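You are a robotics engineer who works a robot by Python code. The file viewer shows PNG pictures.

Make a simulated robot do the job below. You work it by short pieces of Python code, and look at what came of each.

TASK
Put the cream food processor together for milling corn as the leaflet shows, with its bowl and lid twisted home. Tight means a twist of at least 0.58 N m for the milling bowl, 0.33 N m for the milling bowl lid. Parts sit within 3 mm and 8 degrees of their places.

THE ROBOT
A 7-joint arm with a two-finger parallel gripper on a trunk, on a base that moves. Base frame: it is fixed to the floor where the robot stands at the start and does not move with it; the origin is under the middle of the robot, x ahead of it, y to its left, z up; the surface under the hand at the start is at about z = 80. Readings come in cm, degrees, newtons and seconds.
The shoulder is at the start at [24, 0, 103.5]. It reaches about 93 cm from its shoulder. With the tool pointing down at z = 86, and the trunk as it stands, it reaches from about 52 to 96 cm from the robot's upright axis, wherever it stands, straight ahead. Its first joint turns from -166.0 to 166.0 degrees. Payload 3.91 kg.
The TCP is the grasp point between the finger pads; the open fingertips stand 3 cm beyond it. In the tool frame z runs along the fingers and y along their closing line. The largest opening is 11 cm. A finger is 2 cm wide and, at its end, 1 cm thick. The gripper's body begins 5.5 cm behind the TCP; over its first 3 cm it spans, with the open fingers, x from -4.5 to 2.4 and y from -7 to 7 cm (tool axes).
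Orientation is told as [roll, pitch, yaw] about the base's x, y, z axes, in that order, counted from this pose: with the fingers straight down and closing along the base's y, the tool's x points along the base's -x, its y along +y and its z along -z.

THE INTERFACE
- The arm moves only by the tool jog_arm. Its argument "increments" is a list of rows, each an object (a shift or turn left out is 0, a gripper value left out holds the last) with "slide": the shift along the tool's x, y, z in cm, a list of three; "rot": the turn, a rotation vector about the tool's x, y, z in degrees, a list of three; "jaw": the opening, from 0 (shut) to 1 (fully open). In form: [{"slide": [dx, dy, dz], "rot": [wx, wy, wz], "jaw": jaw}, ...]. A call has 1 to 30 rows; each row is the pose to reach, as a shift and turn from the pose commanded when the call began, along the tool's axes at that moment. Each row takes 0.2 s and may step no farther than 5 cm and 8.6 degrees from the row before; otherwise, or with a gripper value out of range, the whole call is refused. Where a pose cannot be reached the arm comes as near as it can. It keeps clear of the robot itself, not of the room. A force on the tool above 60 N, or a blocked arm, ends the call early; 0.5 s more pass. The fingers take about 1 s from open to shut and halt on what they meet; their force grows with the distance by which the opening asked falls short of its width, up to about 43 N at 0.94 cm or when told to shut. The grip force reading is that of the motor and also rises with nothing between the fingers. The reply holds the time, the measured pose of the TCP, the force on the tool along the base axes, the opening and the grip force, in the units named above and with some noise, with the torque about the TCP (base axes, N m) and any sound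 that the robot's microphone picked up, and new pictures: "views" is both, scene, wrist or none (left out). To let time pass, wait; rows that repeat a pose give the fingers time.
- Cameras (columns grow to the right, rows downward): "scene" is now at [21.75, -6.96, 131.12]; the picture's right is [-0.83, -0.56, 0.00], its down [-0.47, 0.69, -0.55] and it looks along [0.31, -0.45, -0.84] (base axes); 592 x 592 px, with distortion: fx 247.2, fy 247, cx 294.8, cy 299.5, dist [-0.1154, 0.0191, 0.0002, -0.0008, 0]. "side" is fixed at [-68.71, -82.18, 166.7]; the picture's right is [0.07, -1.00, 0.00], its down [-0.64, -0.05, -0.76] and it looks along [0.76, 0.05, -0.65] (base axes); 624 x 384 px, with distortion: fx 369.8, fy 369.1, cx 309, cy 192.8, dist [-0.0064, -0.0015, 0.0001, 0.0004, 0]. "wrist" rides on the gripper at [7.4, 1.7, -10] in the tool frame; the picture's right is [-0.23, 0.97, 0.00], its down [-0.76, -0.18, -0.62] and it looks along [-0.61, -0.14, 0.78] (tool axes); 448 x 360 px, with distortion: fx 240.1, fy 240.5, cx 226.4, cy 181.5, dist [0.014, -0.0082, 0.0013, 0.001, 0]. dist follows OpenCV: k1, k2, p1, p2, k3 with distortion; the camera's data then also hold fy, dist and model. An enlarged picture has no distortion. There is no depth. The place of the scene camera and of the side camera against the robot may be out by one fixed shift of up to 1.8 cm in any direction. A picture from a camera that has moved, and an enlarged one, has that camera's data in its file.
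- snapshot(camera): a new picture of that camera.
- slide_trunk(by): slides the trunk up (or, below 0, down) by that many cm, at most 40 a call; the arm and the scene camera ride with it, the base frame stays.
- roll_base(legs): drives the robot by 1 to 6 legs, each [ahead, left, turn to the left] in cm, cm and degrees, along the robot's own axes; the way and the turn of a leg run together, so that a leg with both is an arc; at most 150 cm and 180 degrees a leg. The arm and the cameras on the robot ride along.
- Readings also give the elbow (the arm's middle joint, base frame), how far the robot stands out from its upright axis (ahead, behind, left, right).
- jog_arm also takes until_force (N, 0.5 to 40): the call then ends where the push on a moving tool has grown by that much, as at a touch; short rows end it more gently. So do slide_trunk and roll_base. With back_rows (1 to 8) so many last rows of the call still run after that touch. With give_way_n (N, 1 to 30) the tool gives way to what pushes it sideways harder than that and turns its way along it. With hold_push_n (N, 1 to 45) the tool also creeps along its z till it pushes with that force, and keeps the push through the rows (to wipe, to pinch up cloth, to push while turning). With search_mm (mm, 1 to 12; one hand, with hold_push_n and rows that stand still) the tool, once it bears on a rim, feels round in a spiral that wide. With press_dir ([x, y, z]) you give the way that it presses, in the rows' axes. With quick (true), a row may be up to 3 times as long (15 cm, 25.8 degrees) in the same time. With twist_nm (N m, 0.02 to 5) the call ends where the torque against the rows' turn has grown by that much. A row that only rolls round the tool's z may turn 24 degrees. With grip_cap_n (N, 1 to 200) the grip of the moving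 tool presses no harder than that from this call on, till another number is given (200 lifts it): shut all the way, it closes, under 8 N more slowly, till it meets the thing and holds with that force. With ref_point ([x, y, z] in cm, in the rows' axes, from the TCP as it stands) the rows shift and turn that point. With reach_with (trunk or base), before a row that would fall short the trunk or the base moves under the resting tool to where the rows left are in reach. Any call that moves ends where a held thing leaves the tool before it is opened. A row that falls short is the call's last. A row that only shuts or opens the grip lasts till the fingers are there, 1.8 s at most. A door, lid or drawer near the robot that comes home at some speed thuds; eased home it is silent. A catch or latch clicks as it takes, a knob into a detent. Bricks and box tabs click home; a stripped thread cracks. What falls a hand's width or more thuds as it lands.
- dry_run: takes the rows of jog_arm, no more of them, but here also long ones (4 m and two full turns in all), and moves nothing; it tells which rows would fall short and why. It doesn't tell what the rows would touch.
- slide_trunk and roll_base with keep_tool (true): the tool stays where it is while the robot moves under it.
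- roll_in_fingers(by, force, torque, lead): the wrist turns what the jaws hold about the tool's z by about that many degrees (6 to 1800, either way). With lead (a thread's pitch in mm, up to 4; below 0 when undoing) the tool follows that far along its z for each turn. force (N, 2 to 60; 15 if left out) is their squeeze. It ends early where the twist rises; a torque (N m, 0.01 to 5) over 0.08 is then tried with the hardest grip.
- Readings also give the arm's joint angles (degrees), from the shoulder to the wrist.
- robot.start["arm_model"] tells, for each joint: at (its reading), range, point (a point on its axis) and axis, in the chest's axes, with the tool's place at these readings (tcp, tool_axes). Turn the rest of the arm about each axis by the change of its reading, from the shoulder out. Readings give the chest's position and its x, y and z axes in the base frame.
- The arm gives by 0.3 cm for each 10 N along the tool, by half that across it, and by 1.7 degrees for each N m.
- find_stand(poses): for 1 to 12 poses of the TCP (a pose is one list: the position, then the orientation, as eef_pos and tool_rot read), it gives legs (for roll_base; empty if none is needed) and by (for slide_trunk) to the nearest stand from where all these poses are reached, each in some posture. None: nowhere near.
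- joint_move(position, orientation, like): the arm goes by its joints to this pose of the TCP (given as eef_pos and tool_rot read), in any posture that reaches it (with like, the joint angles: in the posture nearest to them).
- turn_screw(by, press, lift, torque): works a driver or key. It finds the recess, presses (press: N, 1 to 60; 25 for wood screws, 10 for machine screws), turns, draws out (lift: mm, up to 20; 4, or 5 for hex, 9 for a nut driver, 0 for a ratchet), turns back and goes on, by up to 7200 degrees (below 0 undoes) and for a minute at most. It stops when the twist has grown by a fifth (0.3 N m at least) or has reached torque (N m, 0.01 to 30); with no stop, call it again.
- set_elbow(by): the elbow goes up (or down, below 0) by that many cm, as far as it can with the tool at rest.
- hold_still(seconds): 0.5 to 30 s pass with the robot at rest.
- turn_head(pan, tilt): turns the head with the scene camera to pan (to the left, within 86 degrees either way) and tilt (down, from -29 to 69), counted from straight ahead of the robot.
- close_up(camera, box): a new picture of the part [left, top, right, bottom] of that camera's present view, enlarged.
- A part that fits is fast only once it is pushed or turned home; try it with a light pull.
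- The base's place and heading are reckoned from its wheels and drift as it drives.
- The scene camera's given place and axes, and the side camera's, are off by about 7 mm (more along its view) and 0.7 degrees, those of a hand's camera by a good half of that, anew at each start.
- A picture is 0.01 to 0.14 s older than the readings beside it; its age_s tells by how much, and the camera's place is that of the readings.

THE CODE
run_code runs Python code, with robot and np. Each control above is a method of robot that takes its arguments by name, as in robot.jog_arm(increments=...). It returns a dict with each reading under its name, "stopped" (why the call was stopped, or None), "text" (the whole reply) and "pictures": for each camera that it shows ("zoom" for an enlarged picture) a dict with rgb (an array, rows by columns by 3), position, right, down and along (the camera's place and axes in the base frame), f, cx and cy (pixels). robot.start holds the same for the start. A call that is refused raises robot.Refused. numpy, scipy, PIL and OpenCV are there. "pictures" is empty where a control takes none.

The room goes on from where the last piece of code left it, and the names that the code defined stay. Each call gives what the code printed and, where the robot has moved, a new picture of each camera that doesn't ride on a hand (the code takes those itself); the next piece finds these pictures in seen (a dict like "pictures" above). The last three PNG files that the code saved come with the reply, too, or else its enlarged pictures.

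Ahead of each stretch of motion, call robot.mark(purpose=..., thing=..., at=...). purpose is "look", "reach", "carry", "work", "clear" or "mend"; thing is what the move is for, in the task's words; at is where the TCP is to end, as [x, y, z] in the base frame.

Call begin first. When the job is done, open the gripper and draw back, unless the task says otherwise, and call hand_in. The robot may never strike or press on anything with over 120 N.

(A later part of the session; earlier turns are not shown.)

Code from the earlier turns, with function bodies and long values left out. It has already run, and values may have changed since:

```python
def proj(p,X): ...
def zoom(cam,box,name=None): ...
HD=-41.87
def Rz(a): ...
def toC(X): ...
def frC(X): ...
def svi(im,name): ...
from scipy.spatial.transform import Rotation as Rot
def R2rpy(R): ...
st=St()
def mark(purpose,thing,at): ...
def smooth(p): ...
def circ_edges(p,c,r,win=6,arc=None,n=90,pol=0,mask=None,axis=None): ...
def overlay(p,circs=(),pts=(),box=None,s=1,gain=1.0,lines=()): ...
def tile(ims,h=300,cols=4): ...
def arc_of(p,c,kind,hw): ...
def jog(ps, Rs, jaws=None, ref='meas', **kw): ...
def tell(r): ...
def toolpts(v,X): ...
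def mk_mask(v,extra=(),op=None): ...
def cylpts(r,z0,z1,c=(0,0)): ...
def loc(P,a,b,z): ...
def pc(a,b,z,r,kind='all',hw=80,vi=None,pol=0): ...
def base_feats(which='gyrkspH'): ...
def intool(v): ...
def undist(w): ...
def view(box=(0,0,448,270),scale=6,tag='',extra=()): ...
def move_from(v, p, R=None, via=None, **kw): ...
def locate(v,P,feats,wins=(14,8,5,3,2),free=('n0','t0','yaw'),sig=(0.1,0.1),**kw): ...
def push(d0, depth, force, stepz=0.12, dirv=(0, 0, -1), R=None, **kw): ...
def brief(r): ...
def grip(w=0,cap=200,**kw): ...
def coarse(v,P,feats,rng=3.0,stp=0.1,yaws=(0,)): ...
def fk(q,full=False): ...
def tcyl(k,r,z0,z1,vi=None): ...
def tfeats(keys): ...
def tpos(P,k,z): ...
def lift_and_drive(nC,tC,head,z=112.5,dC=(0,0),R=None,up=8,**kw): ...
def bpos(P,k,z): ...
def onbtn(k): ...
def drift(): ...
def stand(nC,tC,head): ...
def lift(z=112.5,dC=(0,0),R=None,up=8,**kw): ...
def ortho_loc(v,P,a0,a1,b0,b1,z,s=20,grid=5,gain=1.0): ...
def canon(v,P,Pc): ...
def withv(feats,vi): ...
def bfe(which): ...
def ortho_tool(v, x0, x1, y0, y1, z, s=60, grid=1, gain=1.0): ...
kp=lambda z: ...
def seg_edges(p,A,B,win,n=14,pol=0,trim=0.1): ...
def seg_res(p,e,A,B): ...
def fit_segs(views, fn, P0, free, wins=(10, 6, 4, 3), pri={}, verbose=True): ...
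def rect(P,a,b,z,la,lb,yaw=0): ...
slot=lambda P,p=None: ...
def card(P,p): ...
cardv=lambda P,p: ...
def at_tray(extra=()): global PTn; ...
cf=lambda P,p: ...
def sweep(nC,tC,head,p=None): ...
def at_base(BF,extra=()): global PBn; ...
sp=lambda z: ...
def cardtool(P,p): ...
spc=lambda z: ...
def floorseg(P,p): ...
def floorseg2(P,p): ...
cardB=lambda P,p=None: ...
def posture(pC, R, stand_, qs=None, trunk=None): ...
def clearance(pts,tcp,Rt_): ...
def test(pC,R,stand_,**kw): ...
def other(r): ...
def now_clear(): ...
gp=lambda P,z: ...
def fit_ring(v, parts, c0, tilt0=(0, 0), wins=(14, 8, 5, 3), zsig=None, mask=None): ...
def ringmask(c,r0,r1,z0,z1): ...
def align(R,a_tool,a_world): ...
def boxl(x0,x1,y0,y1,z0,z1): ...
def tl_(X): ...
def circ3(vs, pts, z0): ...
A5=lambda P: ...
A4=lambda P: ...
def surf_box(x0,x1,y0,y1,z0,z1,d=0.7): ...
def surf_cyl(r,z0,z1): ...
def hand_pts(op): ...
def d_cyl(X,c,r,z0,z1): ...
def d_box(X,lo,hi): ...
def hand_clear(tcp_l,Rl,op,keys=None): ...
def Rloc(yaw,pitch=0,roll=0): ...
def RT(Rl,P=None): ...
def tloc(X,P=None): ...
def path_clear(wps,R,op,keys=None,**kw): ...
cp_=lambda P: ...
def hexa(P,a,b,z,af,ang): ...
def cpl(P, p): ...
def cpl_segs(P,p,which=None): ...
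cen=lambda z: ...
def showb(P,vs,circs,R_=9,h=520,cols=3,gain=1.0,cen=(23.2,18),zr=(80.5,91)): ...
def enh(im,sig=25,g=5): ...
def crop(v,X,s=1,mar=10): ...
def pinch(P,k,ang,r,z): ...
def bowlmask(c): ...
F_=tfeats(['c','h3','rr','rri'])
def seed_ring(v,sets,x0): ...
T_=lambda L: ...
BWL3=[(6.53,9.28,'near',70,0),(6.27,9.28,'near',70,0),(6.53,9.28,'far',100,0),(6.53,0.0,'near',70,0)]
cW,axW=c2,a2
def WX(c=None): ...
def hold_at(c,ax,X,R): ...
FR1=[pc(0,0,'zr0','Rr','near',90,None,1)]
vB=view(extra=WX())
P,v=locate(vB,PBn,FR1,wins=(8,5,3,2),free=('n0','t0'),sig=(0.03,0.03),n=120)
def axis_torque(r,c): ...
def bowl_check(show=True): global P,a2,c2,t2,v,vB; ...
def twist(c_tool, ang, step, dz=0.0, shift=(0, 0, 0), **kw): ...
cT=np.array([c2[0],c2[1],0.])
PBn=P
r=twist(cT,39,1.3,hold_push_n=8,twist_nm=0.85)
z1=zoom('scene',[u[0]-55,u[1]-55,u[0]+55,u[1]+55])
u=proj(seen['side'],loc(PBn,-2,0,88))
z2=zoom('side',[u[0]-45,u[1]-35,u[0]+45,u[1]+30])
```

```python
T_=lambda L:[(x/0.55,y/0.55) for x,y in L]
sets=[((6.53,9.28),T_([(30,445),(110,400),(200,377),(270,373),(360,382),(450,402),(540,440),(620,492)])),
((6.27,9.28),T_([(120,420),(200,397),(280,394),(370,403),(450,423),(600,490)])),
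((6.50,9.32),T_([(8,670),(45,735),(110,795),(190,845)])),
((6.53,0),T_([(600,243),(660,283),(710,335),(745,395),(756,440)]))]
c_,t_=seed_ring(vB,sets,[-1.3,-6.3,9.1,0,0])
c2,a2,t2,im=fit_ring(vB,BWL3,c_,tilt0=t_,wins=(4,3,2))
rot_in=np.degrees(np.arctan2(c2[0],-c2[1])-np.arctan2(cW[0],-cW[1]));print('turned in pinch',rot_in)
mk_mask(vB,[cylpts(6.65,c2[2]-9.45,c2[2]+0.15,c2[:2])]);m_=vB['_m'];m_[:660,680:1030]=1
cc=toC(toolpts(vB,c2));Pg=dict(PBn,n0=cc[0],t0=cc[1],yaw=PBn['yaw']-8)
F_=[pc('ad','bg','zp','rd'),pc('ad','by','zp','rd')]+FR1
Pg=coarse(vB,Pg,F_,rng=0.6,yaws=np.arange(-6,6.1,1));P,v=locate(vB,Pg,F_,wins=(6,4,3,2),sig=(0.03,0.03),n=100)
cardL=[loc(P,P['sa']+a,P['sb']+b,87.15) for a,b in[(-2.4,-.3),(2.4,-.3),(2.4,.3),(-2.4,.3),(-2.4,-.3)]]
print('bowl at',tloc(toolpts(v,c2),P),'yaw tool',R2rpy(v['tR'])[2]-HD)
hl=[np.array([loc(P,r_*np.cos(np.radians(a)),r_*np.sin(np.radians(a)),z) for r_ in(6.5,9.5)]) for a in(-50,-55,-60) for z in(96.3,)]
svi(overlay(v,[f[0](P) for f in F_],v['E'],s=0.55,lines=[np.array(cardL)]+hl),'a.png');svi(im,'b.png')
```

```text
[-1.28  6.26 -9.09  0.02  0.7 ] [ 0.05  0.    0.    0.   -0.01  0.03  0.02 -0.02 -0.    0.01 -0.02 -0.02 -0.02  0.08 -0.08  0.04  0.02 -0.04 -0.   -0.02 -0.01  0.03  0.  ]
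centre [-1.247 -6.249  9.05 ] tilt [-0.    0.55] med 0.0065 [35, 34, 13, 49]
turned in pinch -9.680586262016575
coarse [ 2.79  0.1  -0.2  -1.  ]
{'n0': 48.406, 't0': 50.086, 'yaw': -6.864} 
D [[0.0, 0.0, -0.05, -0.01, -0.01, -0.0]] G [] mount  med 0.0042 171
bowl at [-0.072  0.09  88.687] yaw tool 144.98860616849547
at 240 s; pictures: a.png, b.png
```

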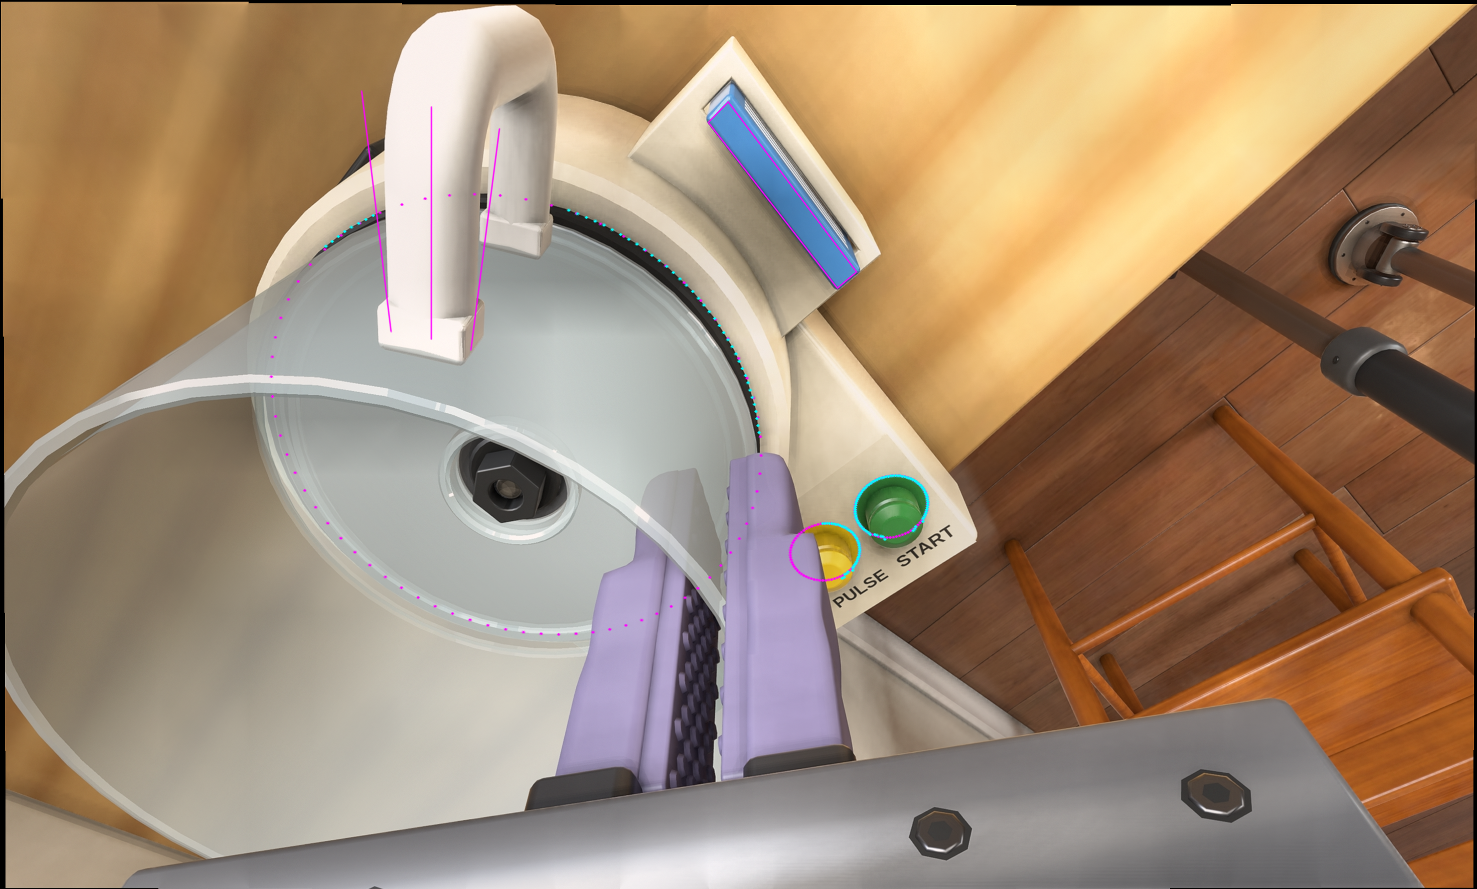

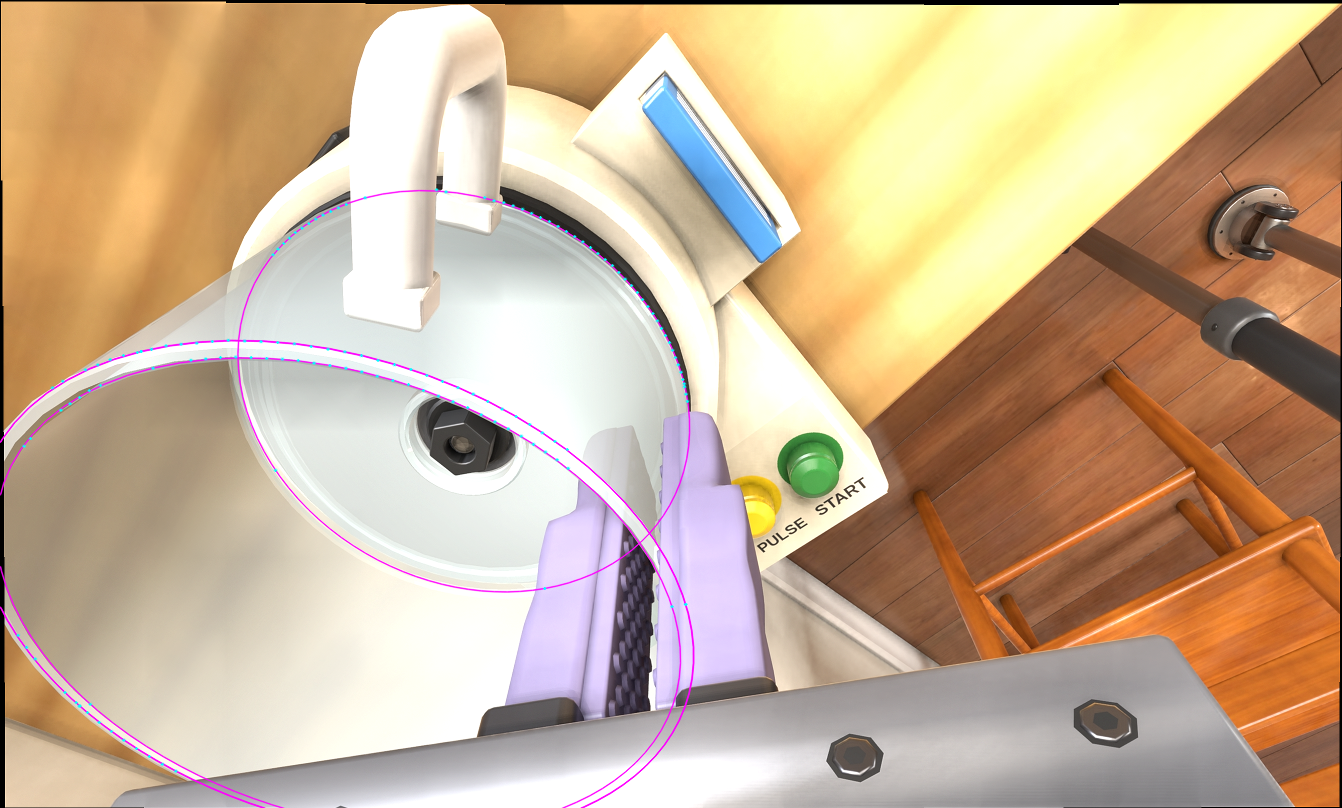

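```python
PBs=dict(P)   # base as it stands
mark('mend','motor base',st.p+frC([1.6,-0.7,0]))
p0,R0_=st.p.copy(),st.R.copy();st.cp,st.cR=p0.copy(),R0_.copy()
piv=p0.copy();cb=loc(PBs,0,0,p0[2]);ps=[];Rs=[]
R1=Rz(9.7)@R0_
for u in(0.25,0.6,1.0): ps.append(p0);Rs.append(Rz(9.7*u)@R0_)
for u in(0.15,0.35,0.55,0.75,0.9,1.0):
    ps.append(cb+frC([1.15,0,0])*u+Rz(8.4*u)@(p0-cb));Rs.append(Rz(8.4*u)@R1)
r=jog(ps,Rs,ref='cmd');tell(r)
def bowl_check(show=True,seed=None,yaws=np.arange(-10,10.1,1)):
    global vB,c2,a2,t2,v,P,hdl
    vB=view();best=None
    for dx in ((0,) if seed is not None else np.arange(-0.6,0.61,0.15)):
        c0=np.array(cW if seed is None else seed)+[dx,0,0];q=intool(vB);smooth(q)
        n_=sum(len(circ_edges(q,c0*[1,-1,-1]+[0,0,h],r_,5,arc_of(q,c0*[1,-1,-1],'near',60),n=60)) for r_,h in((6.53,9.28),(6.27,9.28),(6.53,0)))
        if best is None or n_>best[0]: best=(n_,c0)
    c2,a2,t2,im=fit_ring(vB,BWL3,best[1],tilt0=(0.05,0.2),wins=(5,3,2));mk_mask(vB,WX(c2))
    cc=toC(toolpts(vB,c2));F_=[pc('ad','bg','zp','rd'),pc('ad','by','zp','rd')]+FR1
    Pg=coarse(vB,dict(PBn,n0=cc[0],t0=cc[1]),F_,rng=0.4,yaws=yaws);P,v=locate(vB,Pg,F_,wins=(6,4,3,2),sig=(0.03,0.03),n=100)
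    rot_in=-np.degrees(np.arctan2(c2[0],-c2[1])-np.arctan2(cW[0],-cW[1]))
    hdl=(R2rpy(v['tR'])[2]-HD-P['yaw']-217.15+rot_in+180)%360-180
    print('bowl at',tloc(toolpts(v,c2),P),'axis',toC(v['tR']@a2),'handle',round(hdl,1),'in pinch',round(rot_in,1),'axis torque',axis_torque(st.r,toolpts(v,c2)).round(2))
    cardL=[loc(P,P['sa']+a,P['sb']+b,87.15) for a,b in[(-2.4,-.3),(2.4,-.3),(2.4,.3),(-2.4,.3),(-2.4,-.3)]]
    hl=np.array([loc(P,r_*np.cos(np.radians(hdl)),r_*np.sin(np.radians(hdl)),96.3) for r_ in(6.5,9.5)])
    if show: svi(overlay(v,[f[0](P) for f in F_]+[(toolpts(v,c2-[0,0,9.28]),6.53)],v['E'],s=0.55,lines=[np.array(cardL),hl]),'a.png')
bowl_check()
```

```text
t=242.6 posC [47.44 43.56 97.87] elb [ 12.  52. 120.] F_C [-13.  -15.5   3.6] M_C [-0.26 -0.38  0.25] open 0.34 grip 42.9 q [-61, 100, 90, 118, 81, 85, -1] trunk 2.4
    cam-pose [47.435 43.483 97.911] [  0.593   0.328 162.058] err [-0.301 -0.619  0.071] [-0.25  0.3  -1.03]
centre [-0.223 -6.429  9.052] tilt [0.09 0.24] med 0.0098 [28, 37, 12, 47]
coarse [ 2.17 -0.   -0.1   0.  ]
{'n0': 49.124, 't0': 49.537, 'yaw': 2.029} 
D [[0.0, 0.0, -0.02, -0.0, -0.01, -0.0]] G [] mount  med 0.0055 115
bowl at [ 0.104  0.054 88.752] axis [0.001 0.009 1.   ] handle -56.7 in pinch 0.4 axis torque [-0.31 -1.75 -0.26]
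at 243 s; pictures: scene, side, a.png
```

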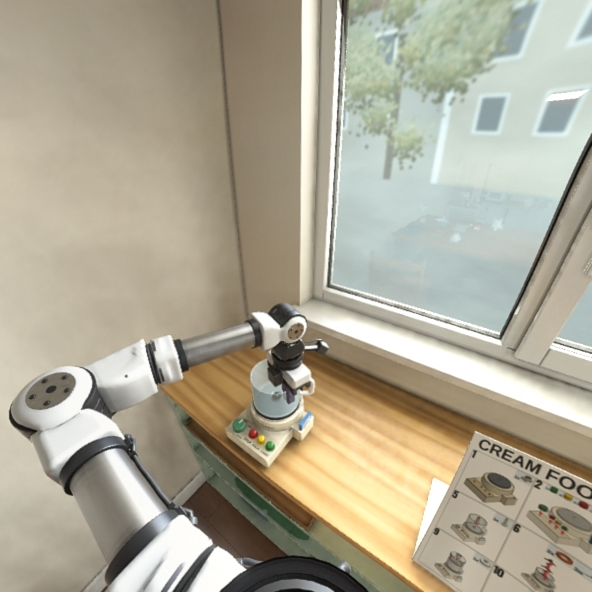

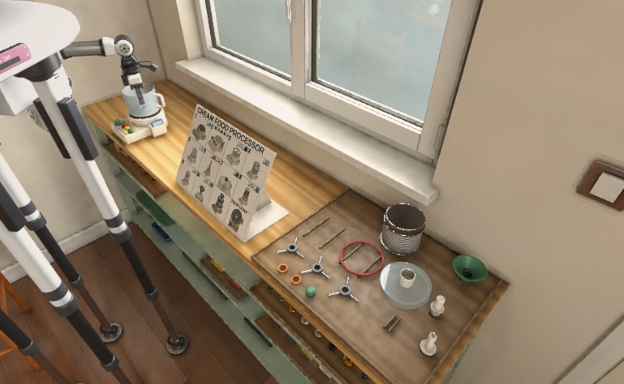

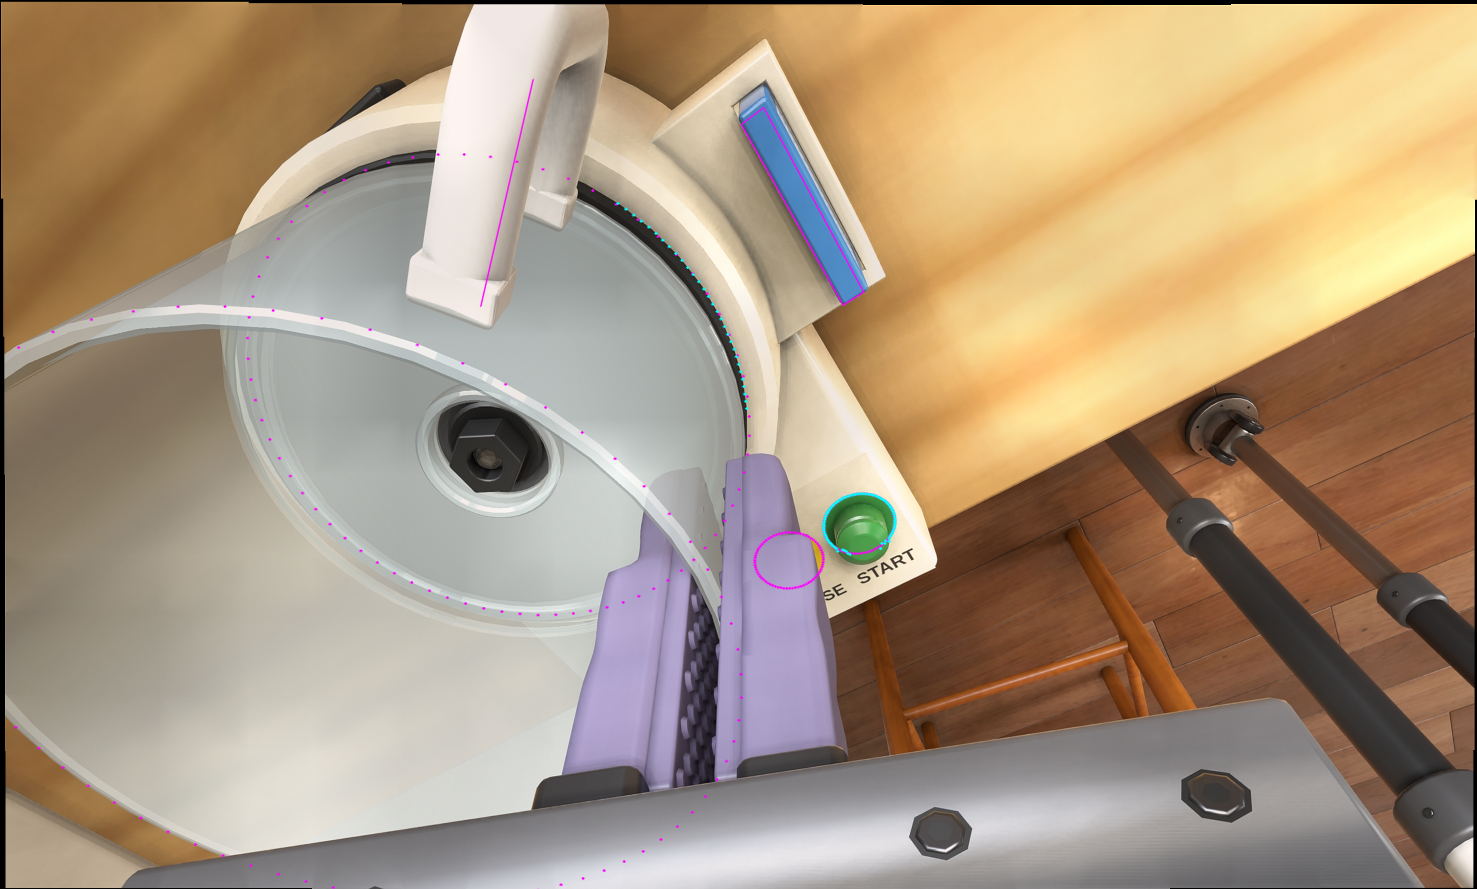

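```python
PBn=P
mark('mend','milling bowl',loc(PBn,4.3,-4.7,98))
def twist2(c_tool,angs,shift=(0,0,0),dz=None,**kw):
    # rows at the given clockwise angles about the upright axis through the tool point c_tool; shift is from the commanded pose
    ax=st.cR.T@np.array([0,0,-1.]);sh=st.cR.T@np.asarray(shift,float);dz=np.zeros(len(angs)) if dz is None else dz
    rows=[{'slide':[float(x) for x in ax*z+sh*min(1,(i+1)/2)],'rot':[float(x) for x in ax*a]} for i,(a,z) in enumerate(zip(angs,dz))]
    c0=st.p+st.R@np.asarray(c_tool);y0=R2rpy(st.R)[2]
    r=robot.jog_arm(increments=rows,ref_point=[float(x) for x in c_tool],**kw);other(r);st.cp,st.cR=st.p.copy(),st.R.copy()
    c1=st.p+st.R@np.asarray(c_tool);print('turned',round((y0-R2rpy(st.R)[2]+180)%360-180,1),'centre moved',toC(c1-c0),'axis torque',axis_torque(r,c1).round(2),r.get('heard'))
    return r
cT=np.array([c2[0],c2[1],0.])
r=twist2(cT,[0,0,0,0,-1,-2.5,-4,-6,-8,-10],shift=frC([-0.35,-0.5,0]),hold_push_n=28)
bowl_check(yaws=np.arange(-4,10.1,1))
```

```text
t=245.0 posC [48.55 43.14 97.71] elb [ 14.  52. 121.] F_C [-5.9 -6.  23. ] M_C [-0.    0.25  0.16] open 0.34 grip 43.0 q [-59, 100, 90, 117, 81, 85, -12] trunk 2.4
    cam-pose [48.425 43.132 97.851] [  0.111  -0.108 172.003] err [ 0.689 -0.97   0.011] [0.36 0.14 8.91]
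turned -9.9 centre moved [-0.105 -0.137 -0.004] axis torque [-0.82  1.29 -0.18] None
centre [-0.186 -6.42   9.031] tilt [0.02 0.09] med 0.0074 [28, 36, 13, 50]
coarse [ 1.75 -0.   -0.1   0.  ]
{'n0': 49.216, 't0': 49.444, 'yaw': 2.076} 
D [[0.0, 0.0, -0.04, -0.01, -0.01, -0.0]] G [] mount  med 0.0051 83
bowl at [-0.049  0.06  88.709] axis [0.003 0.001 1.   ] handle -47.2 in pinch 0.1 axis torque [-0.76  0.53 -0.17]
at 245 s; pictures: scene, side, a.png
```

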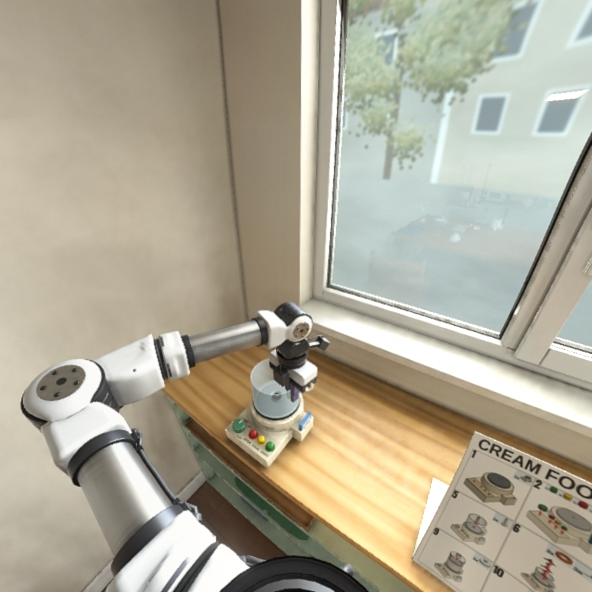

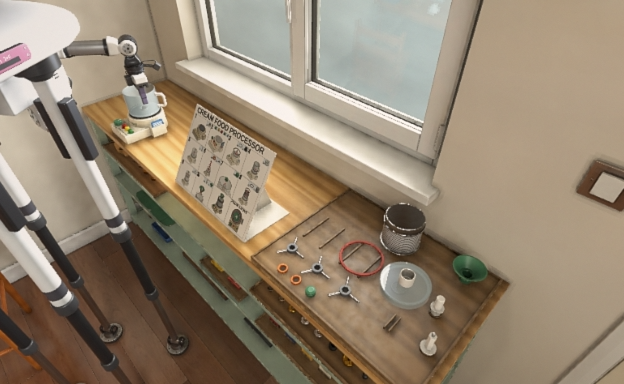

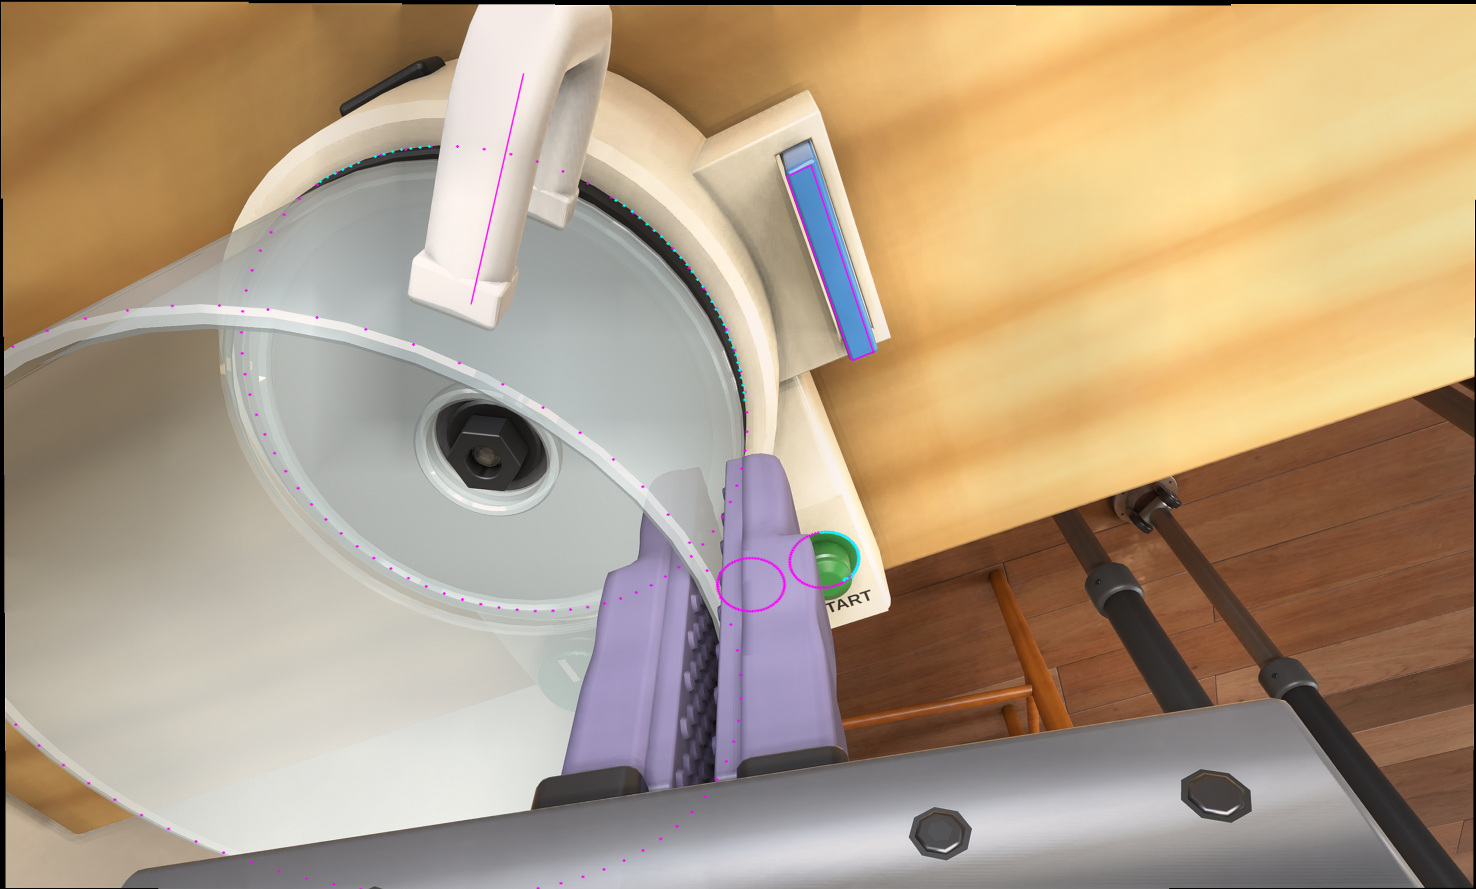

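```python
PBn=P
cT=np.array([c2[0],c2[1],0.])
angs=-np.array([1.5,4.5,9,14,19,24,29,34,39,44,48,51,52])
r=twist2(cT,angs,shift=frC([-0.08,-0.08,0.0]),hold_push_n=3)
r=push([0,0,0.1],0.9,7,stepz=0.3,dirv=(0,0,1))
print(r['text'][-200:]);bowl_check(yaws=[0])
```

```text
t=248.1 posC [53.66 45.17 98.1 ] elb [ 18.  52. 122.] F_C [-1.1 -6.9  1.6] M_C [-0.14  0.14  0.24] open 0.33 grip 43.1 q [-52, 103, 94, 106, 78, 83, -60] trunk 2.4
    cam-pose [53.778 44.906 98.174] [   0.824   -0.37  -135.833] err [5.353 1.773 0.324] [-0.57  0.55 52.17]
turned -52.2 centre moved [ 0.038 -0.135  0.245] axis torque [-0.11  0.19 -0.13] None
t=249.2 posC [53.72 45.22 98.87] elb [ 18.  51. 122.] F_C [-0.3  0.1 -2.5] M_C [-0.09 -0.07 -0.03] open 0.33 grip 42.9 q [-52, 104, 93, 106, 78, 83, -60] trunk 2.4
    cam-pose [53.78  45.155 99.007] [   0.834    0.148 -136.161] err [ 0.002  0.249 -0.167] [ 0.01 -0.52 -0.33]
tands out: [82.8, 34.0, 34.0, 34.0]
chest position: [11.63, 3.7, 114.29]
chest axes: [[0.9972, -0.0751, -0.0001], [0.0751, 0.9972, 0.0], [0.0001, 0.0, 1.0]]
head pan, tilt: [0.0, 30.0]
stops so far: 1
centre [-0.185 -6.41   9.04 ] tilt [-0.01  0.09] med 0.0057 [35, 34, 13, 52]
coarse [ 1.54 -0.   -0.3   0.  ]
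{'n0': 49.3, 't0': 49.3, 'yaw': 2.076} 
D [[0.0, 0.0, -0.0, 0.0, -0.0, -0.0]] G [] mount  med 0.0047 40
bowl at [ 0.003  0.3   89.816] axis [-0.011  0.01   1.   ] handle 4.7 in pinch 0.0 axis torque [ 0.02  0.   -0.04]
at 249 s; pictures: scene, side, a.png
```

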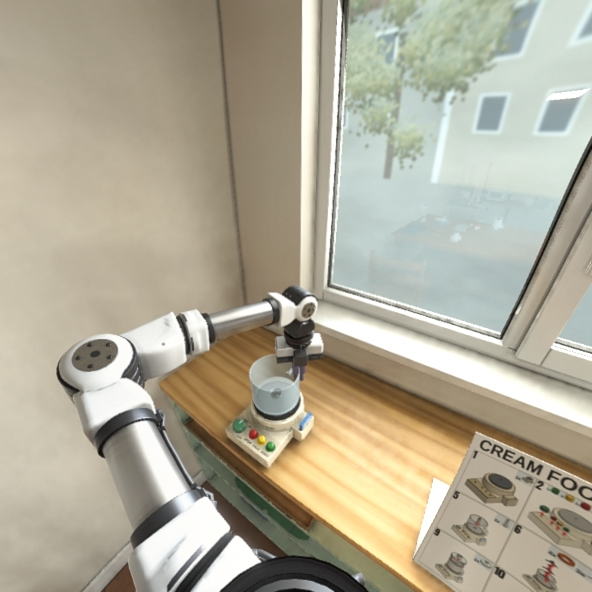

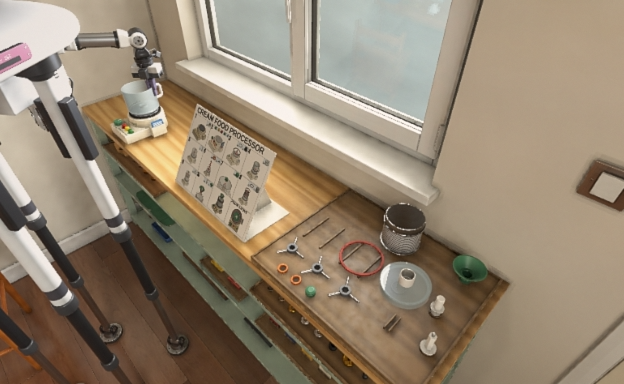

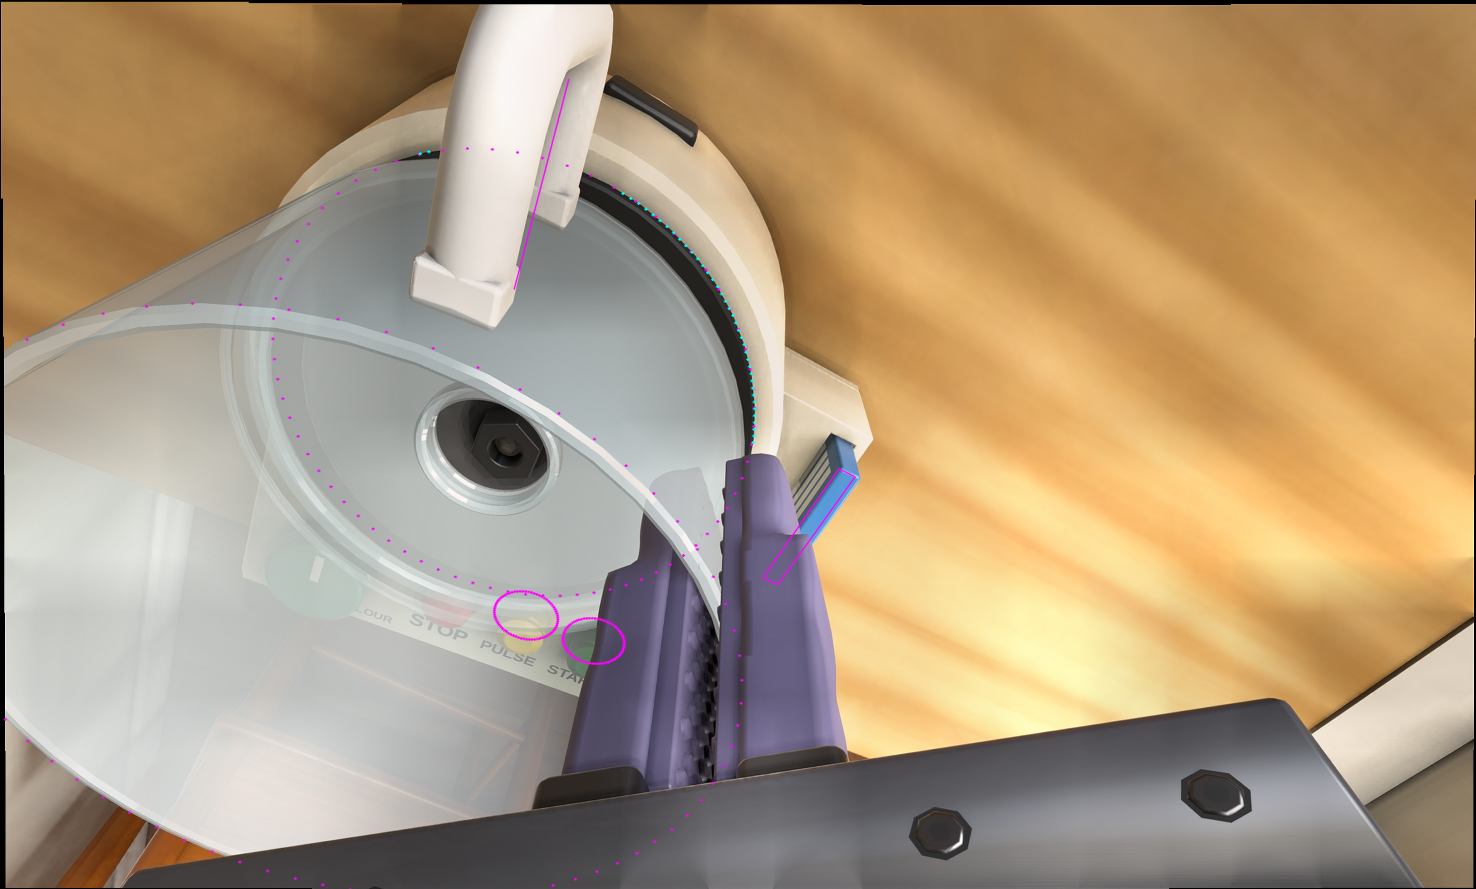

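```python
PBn=P;cW=c2;axW=a2
Rn=Rz(-42.3)@v['tR'];tp,Rn=hold_at(c2,a2,loc(P,-0.03,0.02,89.5),Rn)
# follow the arc about the bowl's axis
dR=Rn@v['tR'].T;rv=Rot.from_matrix(dR).as_rotvec();c0=toolpts(v,c2);c1=loc(P,-0.03,0.02,89.5);ps=[];Rs=[]
for u in(0.08,0.22,0.38,0.54,0.70,0.84,0.95,1.0):
    Ru=Rot.from_rotvec(rv*u).as_matrix();ps.append(st.cp+(c0+(c1-c0)*min(1,u*1.5)-Ru@v['tR']@c2)-v['tp']);Rs.append(Ru@st.cR)
r=jog(ps,Rs,ref='cmd');tell(r)
bowl_check(seed=cW,yaws=[0])
```

```text
t=251.4 posC [49.69 43.   98.32] elb [ 15.  52. 122.] F_C [-0.7  0.  -2.4] M_C [-0.11  0.03  0.01] open 0.33 grip 42.6 q [-57, 102, 91, 116, 80, 85, -22] trunk 2.4
    cam-pose [49.581 43.075 98.484] [ -0.58   -0.276 181.721] err [-0.052  0.44  -0.281] [ 0.33 -0.47 -0.16]
centre [-0.174 -6.413  9.041] tilt [0.02 0.06] med 0.0056 [37, 32, 13, 52]
coarse [ 1.34 -0.   -0.1   0.  ]
{'n0': 49.251, 't0': 49.485, 'yaw': 2.076} 
D [[0.0, 0.0, 0.01, -0.0, -0.0, -0.0]] G [] mount  med 0.004 40
bowl at [-0.039  0.058 89.449] axis [ 0.006 -0.01   1.   ] handle -37.6 in pinch -0.1 axis torque [ 0.02 -0.04 -0.04]
at 251 s; pictures: scene, side, a.png
```

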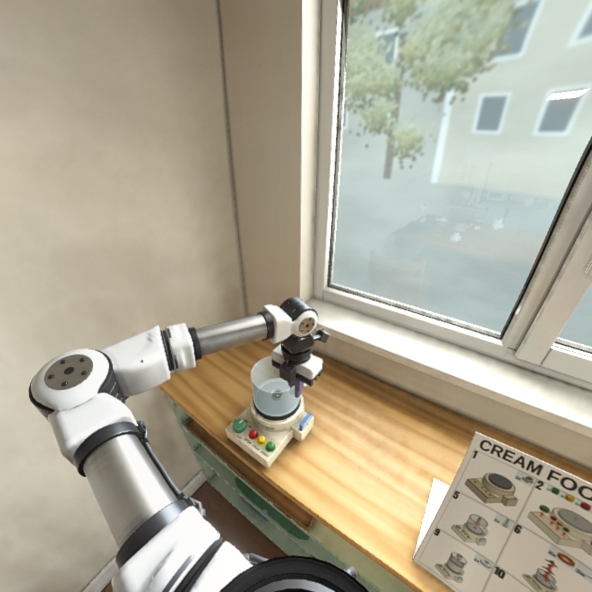

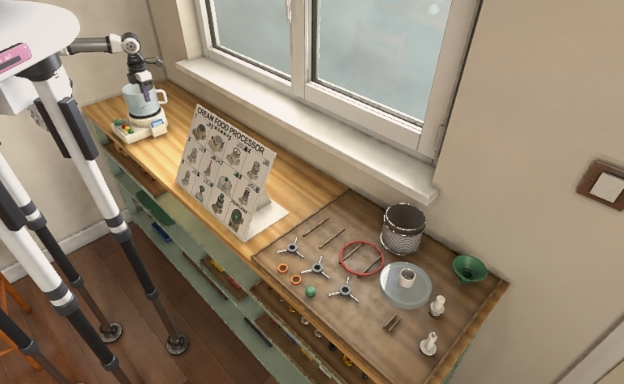

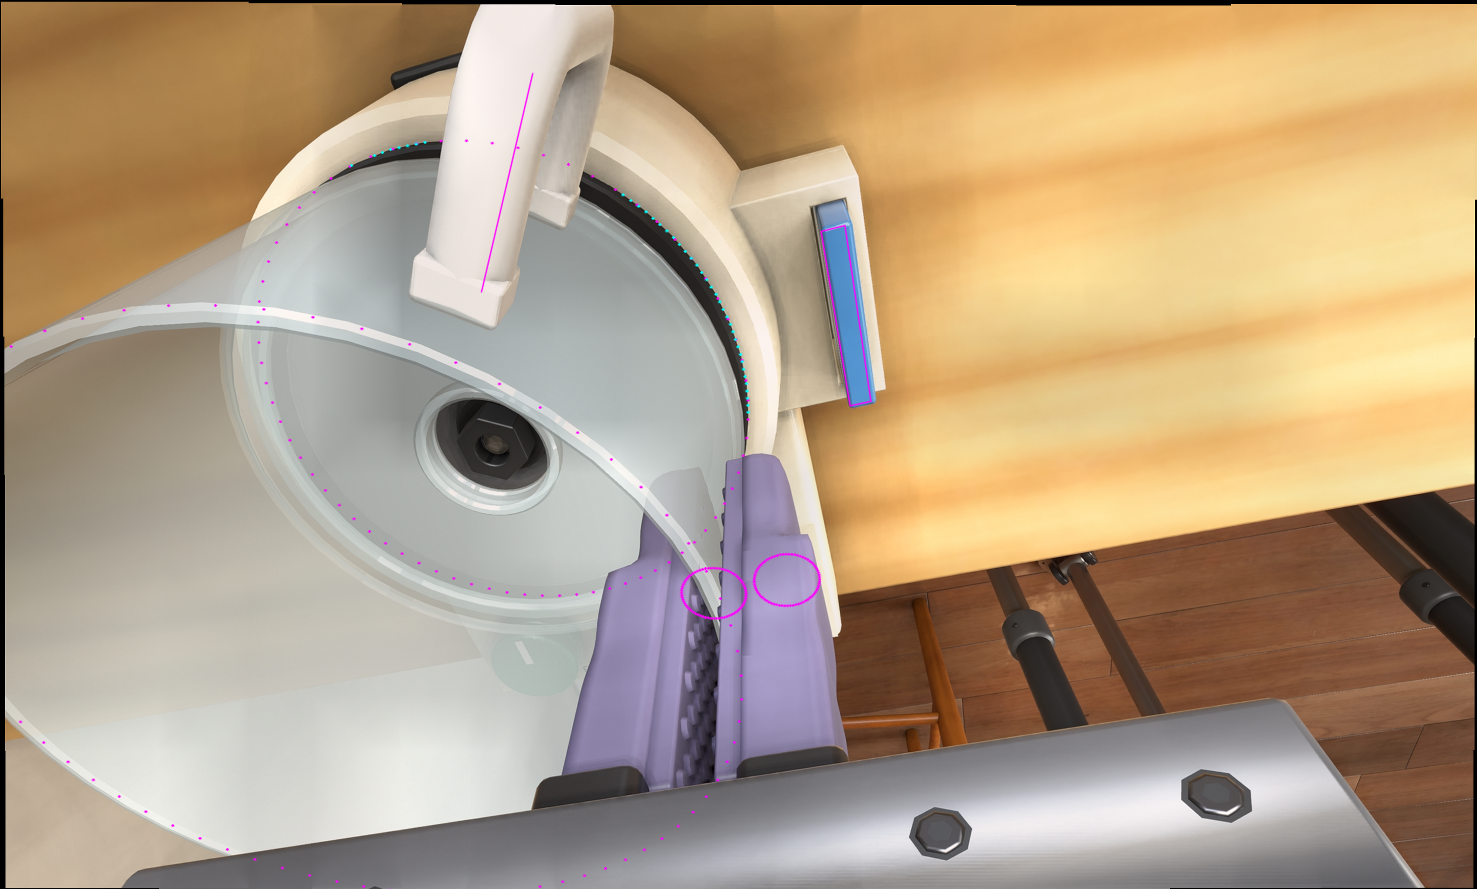

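```python
PBn=P
tp,Rn=hold_at(c2,a2,loc(P,-0.04,0.03,89.3),v['tR'])
r=push(tp-v['tp'],0.9,6,stepz=0.13,R=Rn@v['tR'].T@st.cR)
bowl_check(seed=cW,yaws=[0],show=False)
if abs(tloc(toolpts(v,c2),P)[2]-88.88)<0.1:
    mark('work','milling bowl',loc(P,-4.9,-4.1,97.7))
    cT=np.array([c2[0],c2[1],0.])
    r=twist2(cT,[1.5,4.5,9,14,19,24,29,34,39,43,46,48],hold_push_n=20,twist_nm=0.35)
    print(r['stopped']);bowl_check(seed=cW,yaws=np.arange(-3,3.1,1))
```

```text
t=253.3 posC [49.68 43.09 98.03] elb [ 15.  52. 122.] F_C [-1.6 -0.6 -0.2] M_C [-0.1  -0.36  0.  ] open 0.33 grip 43.3 q [-57, 102, 91, 116, 80, 84, -22] trunk 2.4
   STOP: stopped in row 7: the force on the tool changed by as much as was asked; the commanded pose now lies on the row's line, as far along as the tool got {}
    cam-pose [49.527 43.038 98.024] [  0.171  -0.07  181.701] err [0. 0. 0.] [0. 0. 0.]
centre [-0.168 -6.416  9.043] tilt [0.04 0.02] med 0.0056 [37, 32, 13, 50]
coarse [ 1.11  0.1  -0.1   0.  ]
{'n0': 49.288, 't0': 49.407, 'yaw': 2.076} 
D [[0.0, -0.0, 0.0, -0.0, -0.0, -0.0]] G [] mount  med 0.0033 43
bowl at [-0.069  0.034 88.967] axis [0.002 0.002 1.   ] handle -37.7 in pinch -0.1 axis torque [-0.35 -0.35 -0.1 ]
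t=256.1 posC [44.94 44.95 97.73] elb [  9.  52. 120.] F_C [ 4.2  2.5 15.7] M_C [-0.14  0.17  0.01] open 0.33 grip 42.9 q [-66, 99, 89, 121, 82, 86, 30] trunk 2.4
    cam-pose [44.615 45.1   97.789] [  0.04   -0.157 133.623] err [-4.911  2.062 -0.235] [  0.14  -0.08 -48.08]
turned 48.1 centre moved [-0.025  0.202 -0.22 ] axis torque [-0.05  1.23  0.09] None
None
centre [-0.166 -6.395  8.965] tilt [0.13 0.07] med 0.0046 [37, 28, 13, 52]
coarse [ 3.62 -0.   -0.2  -1.  ]
{'n0': 49.212, 't0': 49.526, 'yaw': 1.885} 
D [[0.0, 0.0, -0.02, -0.0, -0.01, -0.0]] G [] mount  med 0.0037 225
bowl at [ 0.03   0.06  88.773] axis [ 0.001 -0.004  1.   ] handle -85.6 in pinch -0.2 axis torque [0.05 1.66 0.08]
at 256 s; pictures: scene, side, a.png
```

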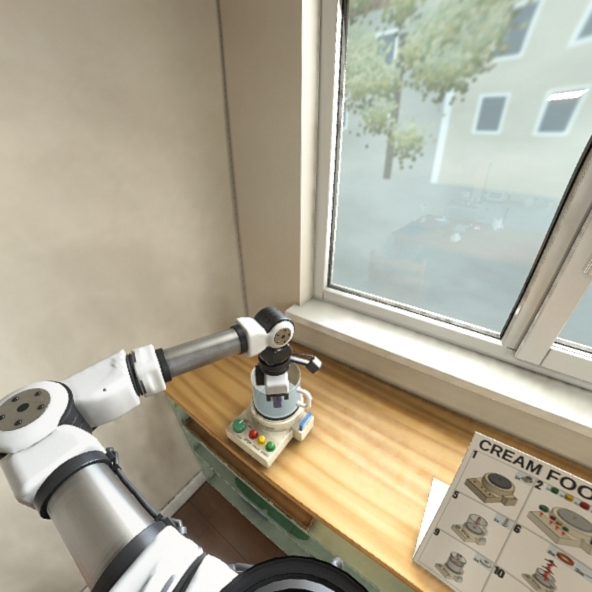

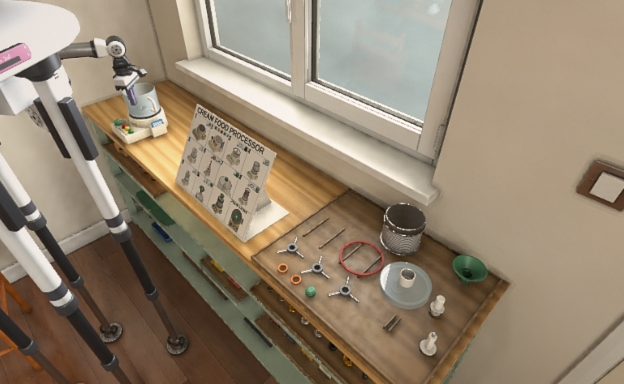

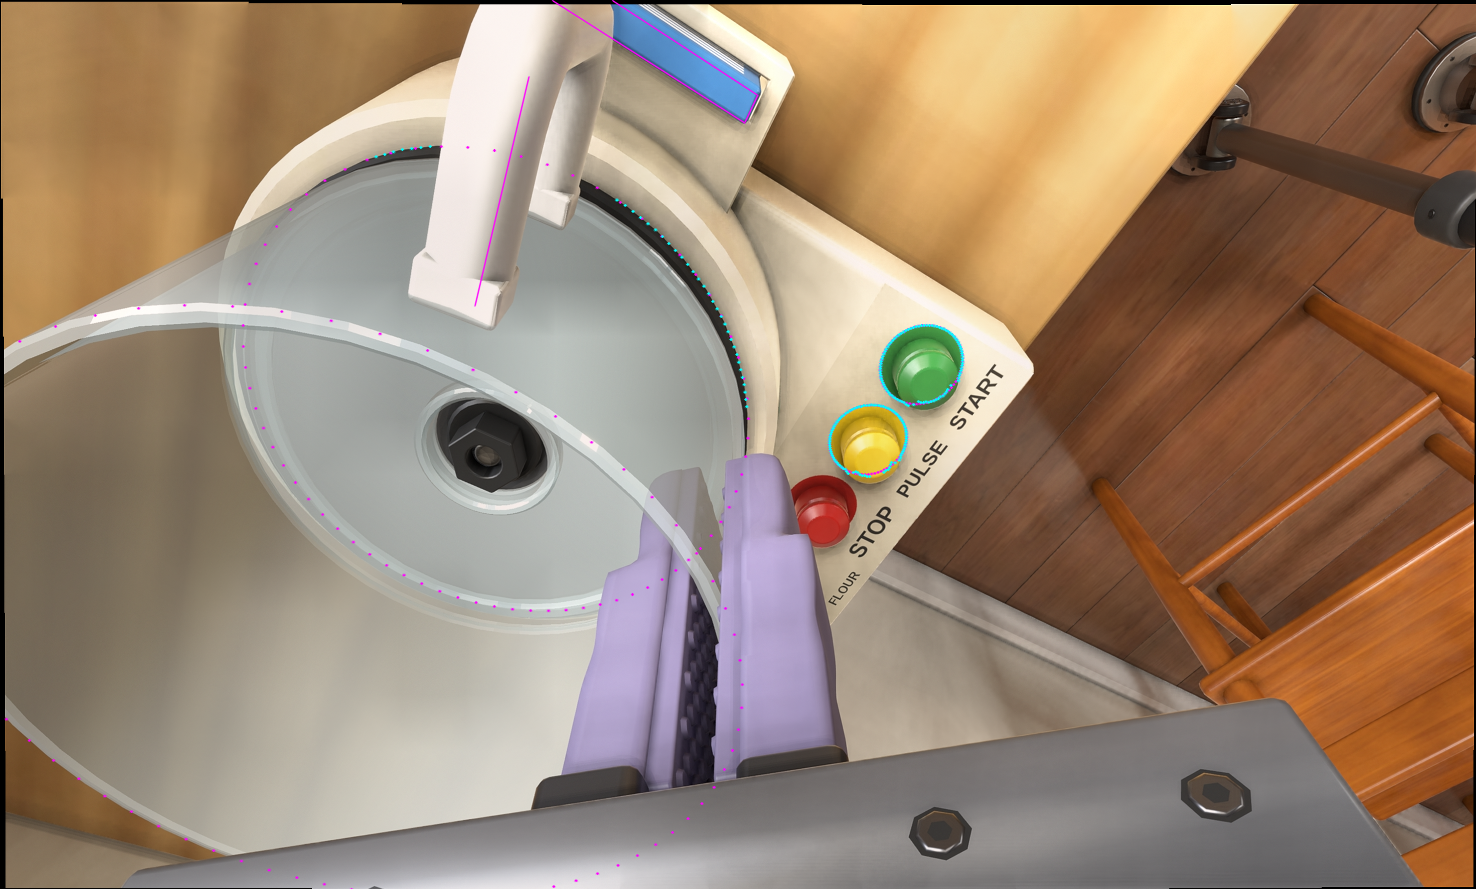

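```python
PBn=P;cT=np.array([c2[0],c2[1],0.])
r=twist2(cT,[1,2,3,3.8,4.5,4.5,4.5],hold_push_n=26,twist_nm=0.7)
print(r['stopped'],r['text'][-160:],r.get('mean force'))
```

```text
t=258.4 posC [44.63 45.3  97.73] elb [  9.  52. 120.] F_C [ 8.7  0.3 25. ] M_C [-0.36  0.1   0.42] open 0.37 grip 43.0 q [-66, 99, 89, 120, 82, 86, 34] trunk 2.4
     {'mean force': [5.91, -4.94, 24.7]}
    cam-pose [44.563 45.261 97.845] [ -0.081  -0.094 129.86 ] err [-0.052  0.161  0.056] [-0.06 -0.12 -3.76]
turned 3.8 centre moved [ 0.235 -0.145  0.069] axis torque [-0.19  1.92  0.77] None
None on: [11.61, 3.73, 114.34]
chest axes: [[0.9972, -0.0753, 0.0013], [0.0753, 0.9972, 0.0004], [-0.0013, -0.0003, 1.0]]
head pan, tilt: [0.0, 30.0]
stops so far: 1 [5.91, -4.94, 24.7]
at 258 s; pictures: scene, side
```

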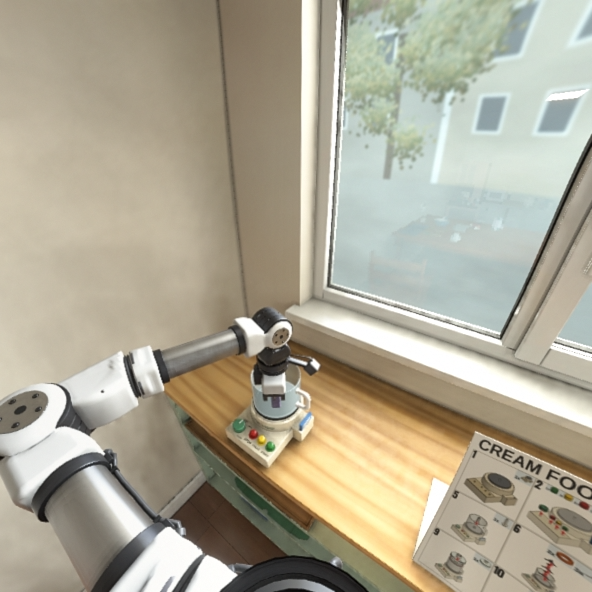

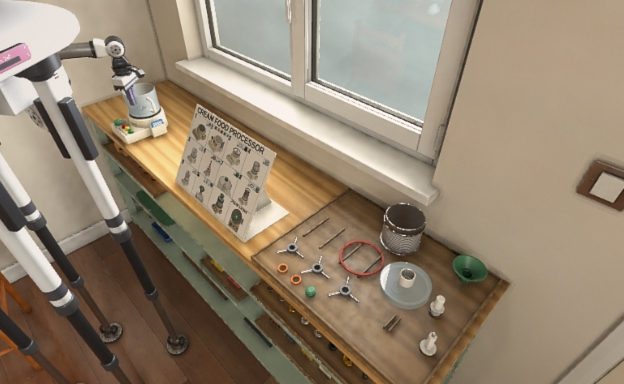

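```python
r=twist2(cT,[0.5,1.0,1.2,1.2,1.2],hold_push_n=28)
print(r.get('mean force'),r.get('heard'));bowl_check(yaws=np.arange(-3,3.1,1))
```

```text
t=259.6 posC [44.61 45.34 97.73] elb [  9.  52. 120.] F_C [ 9.3 -0.8 27.1] M_C [-0.37  0.16  0.52] open 0.34 grip 43.7 q [-66, 99, 89, 120, 82, 86, 35] trunk 2.4
     {'mean force': [5.71, -7.0, 26.85]}
    cam-pose [44.503 45.473 97.813] [ -0.15   -0.065 128.57 ] err [-0.06   0.212 -0.032] [-0.03 -0.07 -1.29]
turned 1.3 centre moved [ 0.034  0.102 -0.024] axis torque [-0.12  2.1   0.94] None
[5.71, -7.0, 26.85] None
centre [-0.361 -6.362  8.976] tilt [-0.14  0.24] med 0.005 [25, 38, 13, 49]
coarse [ 3.56 -0.   -0.2  -1.  ]
{'n0': 49.275, 't0': 49.635, 'yaw': 1.978} 
D [[0.0, -0.0, -0.03, -0.0, -0.01, -0.0]] G [] mount  med 0.0035 227
bowl at [ 0.035  0.055 88.789] axis [ 0.003 -0.004  1.   ] handle -89.0 in pinch 1.6 axis torque [0.46 2.68 0.95]
at 260 s; pictures: scene, side, a.png
```

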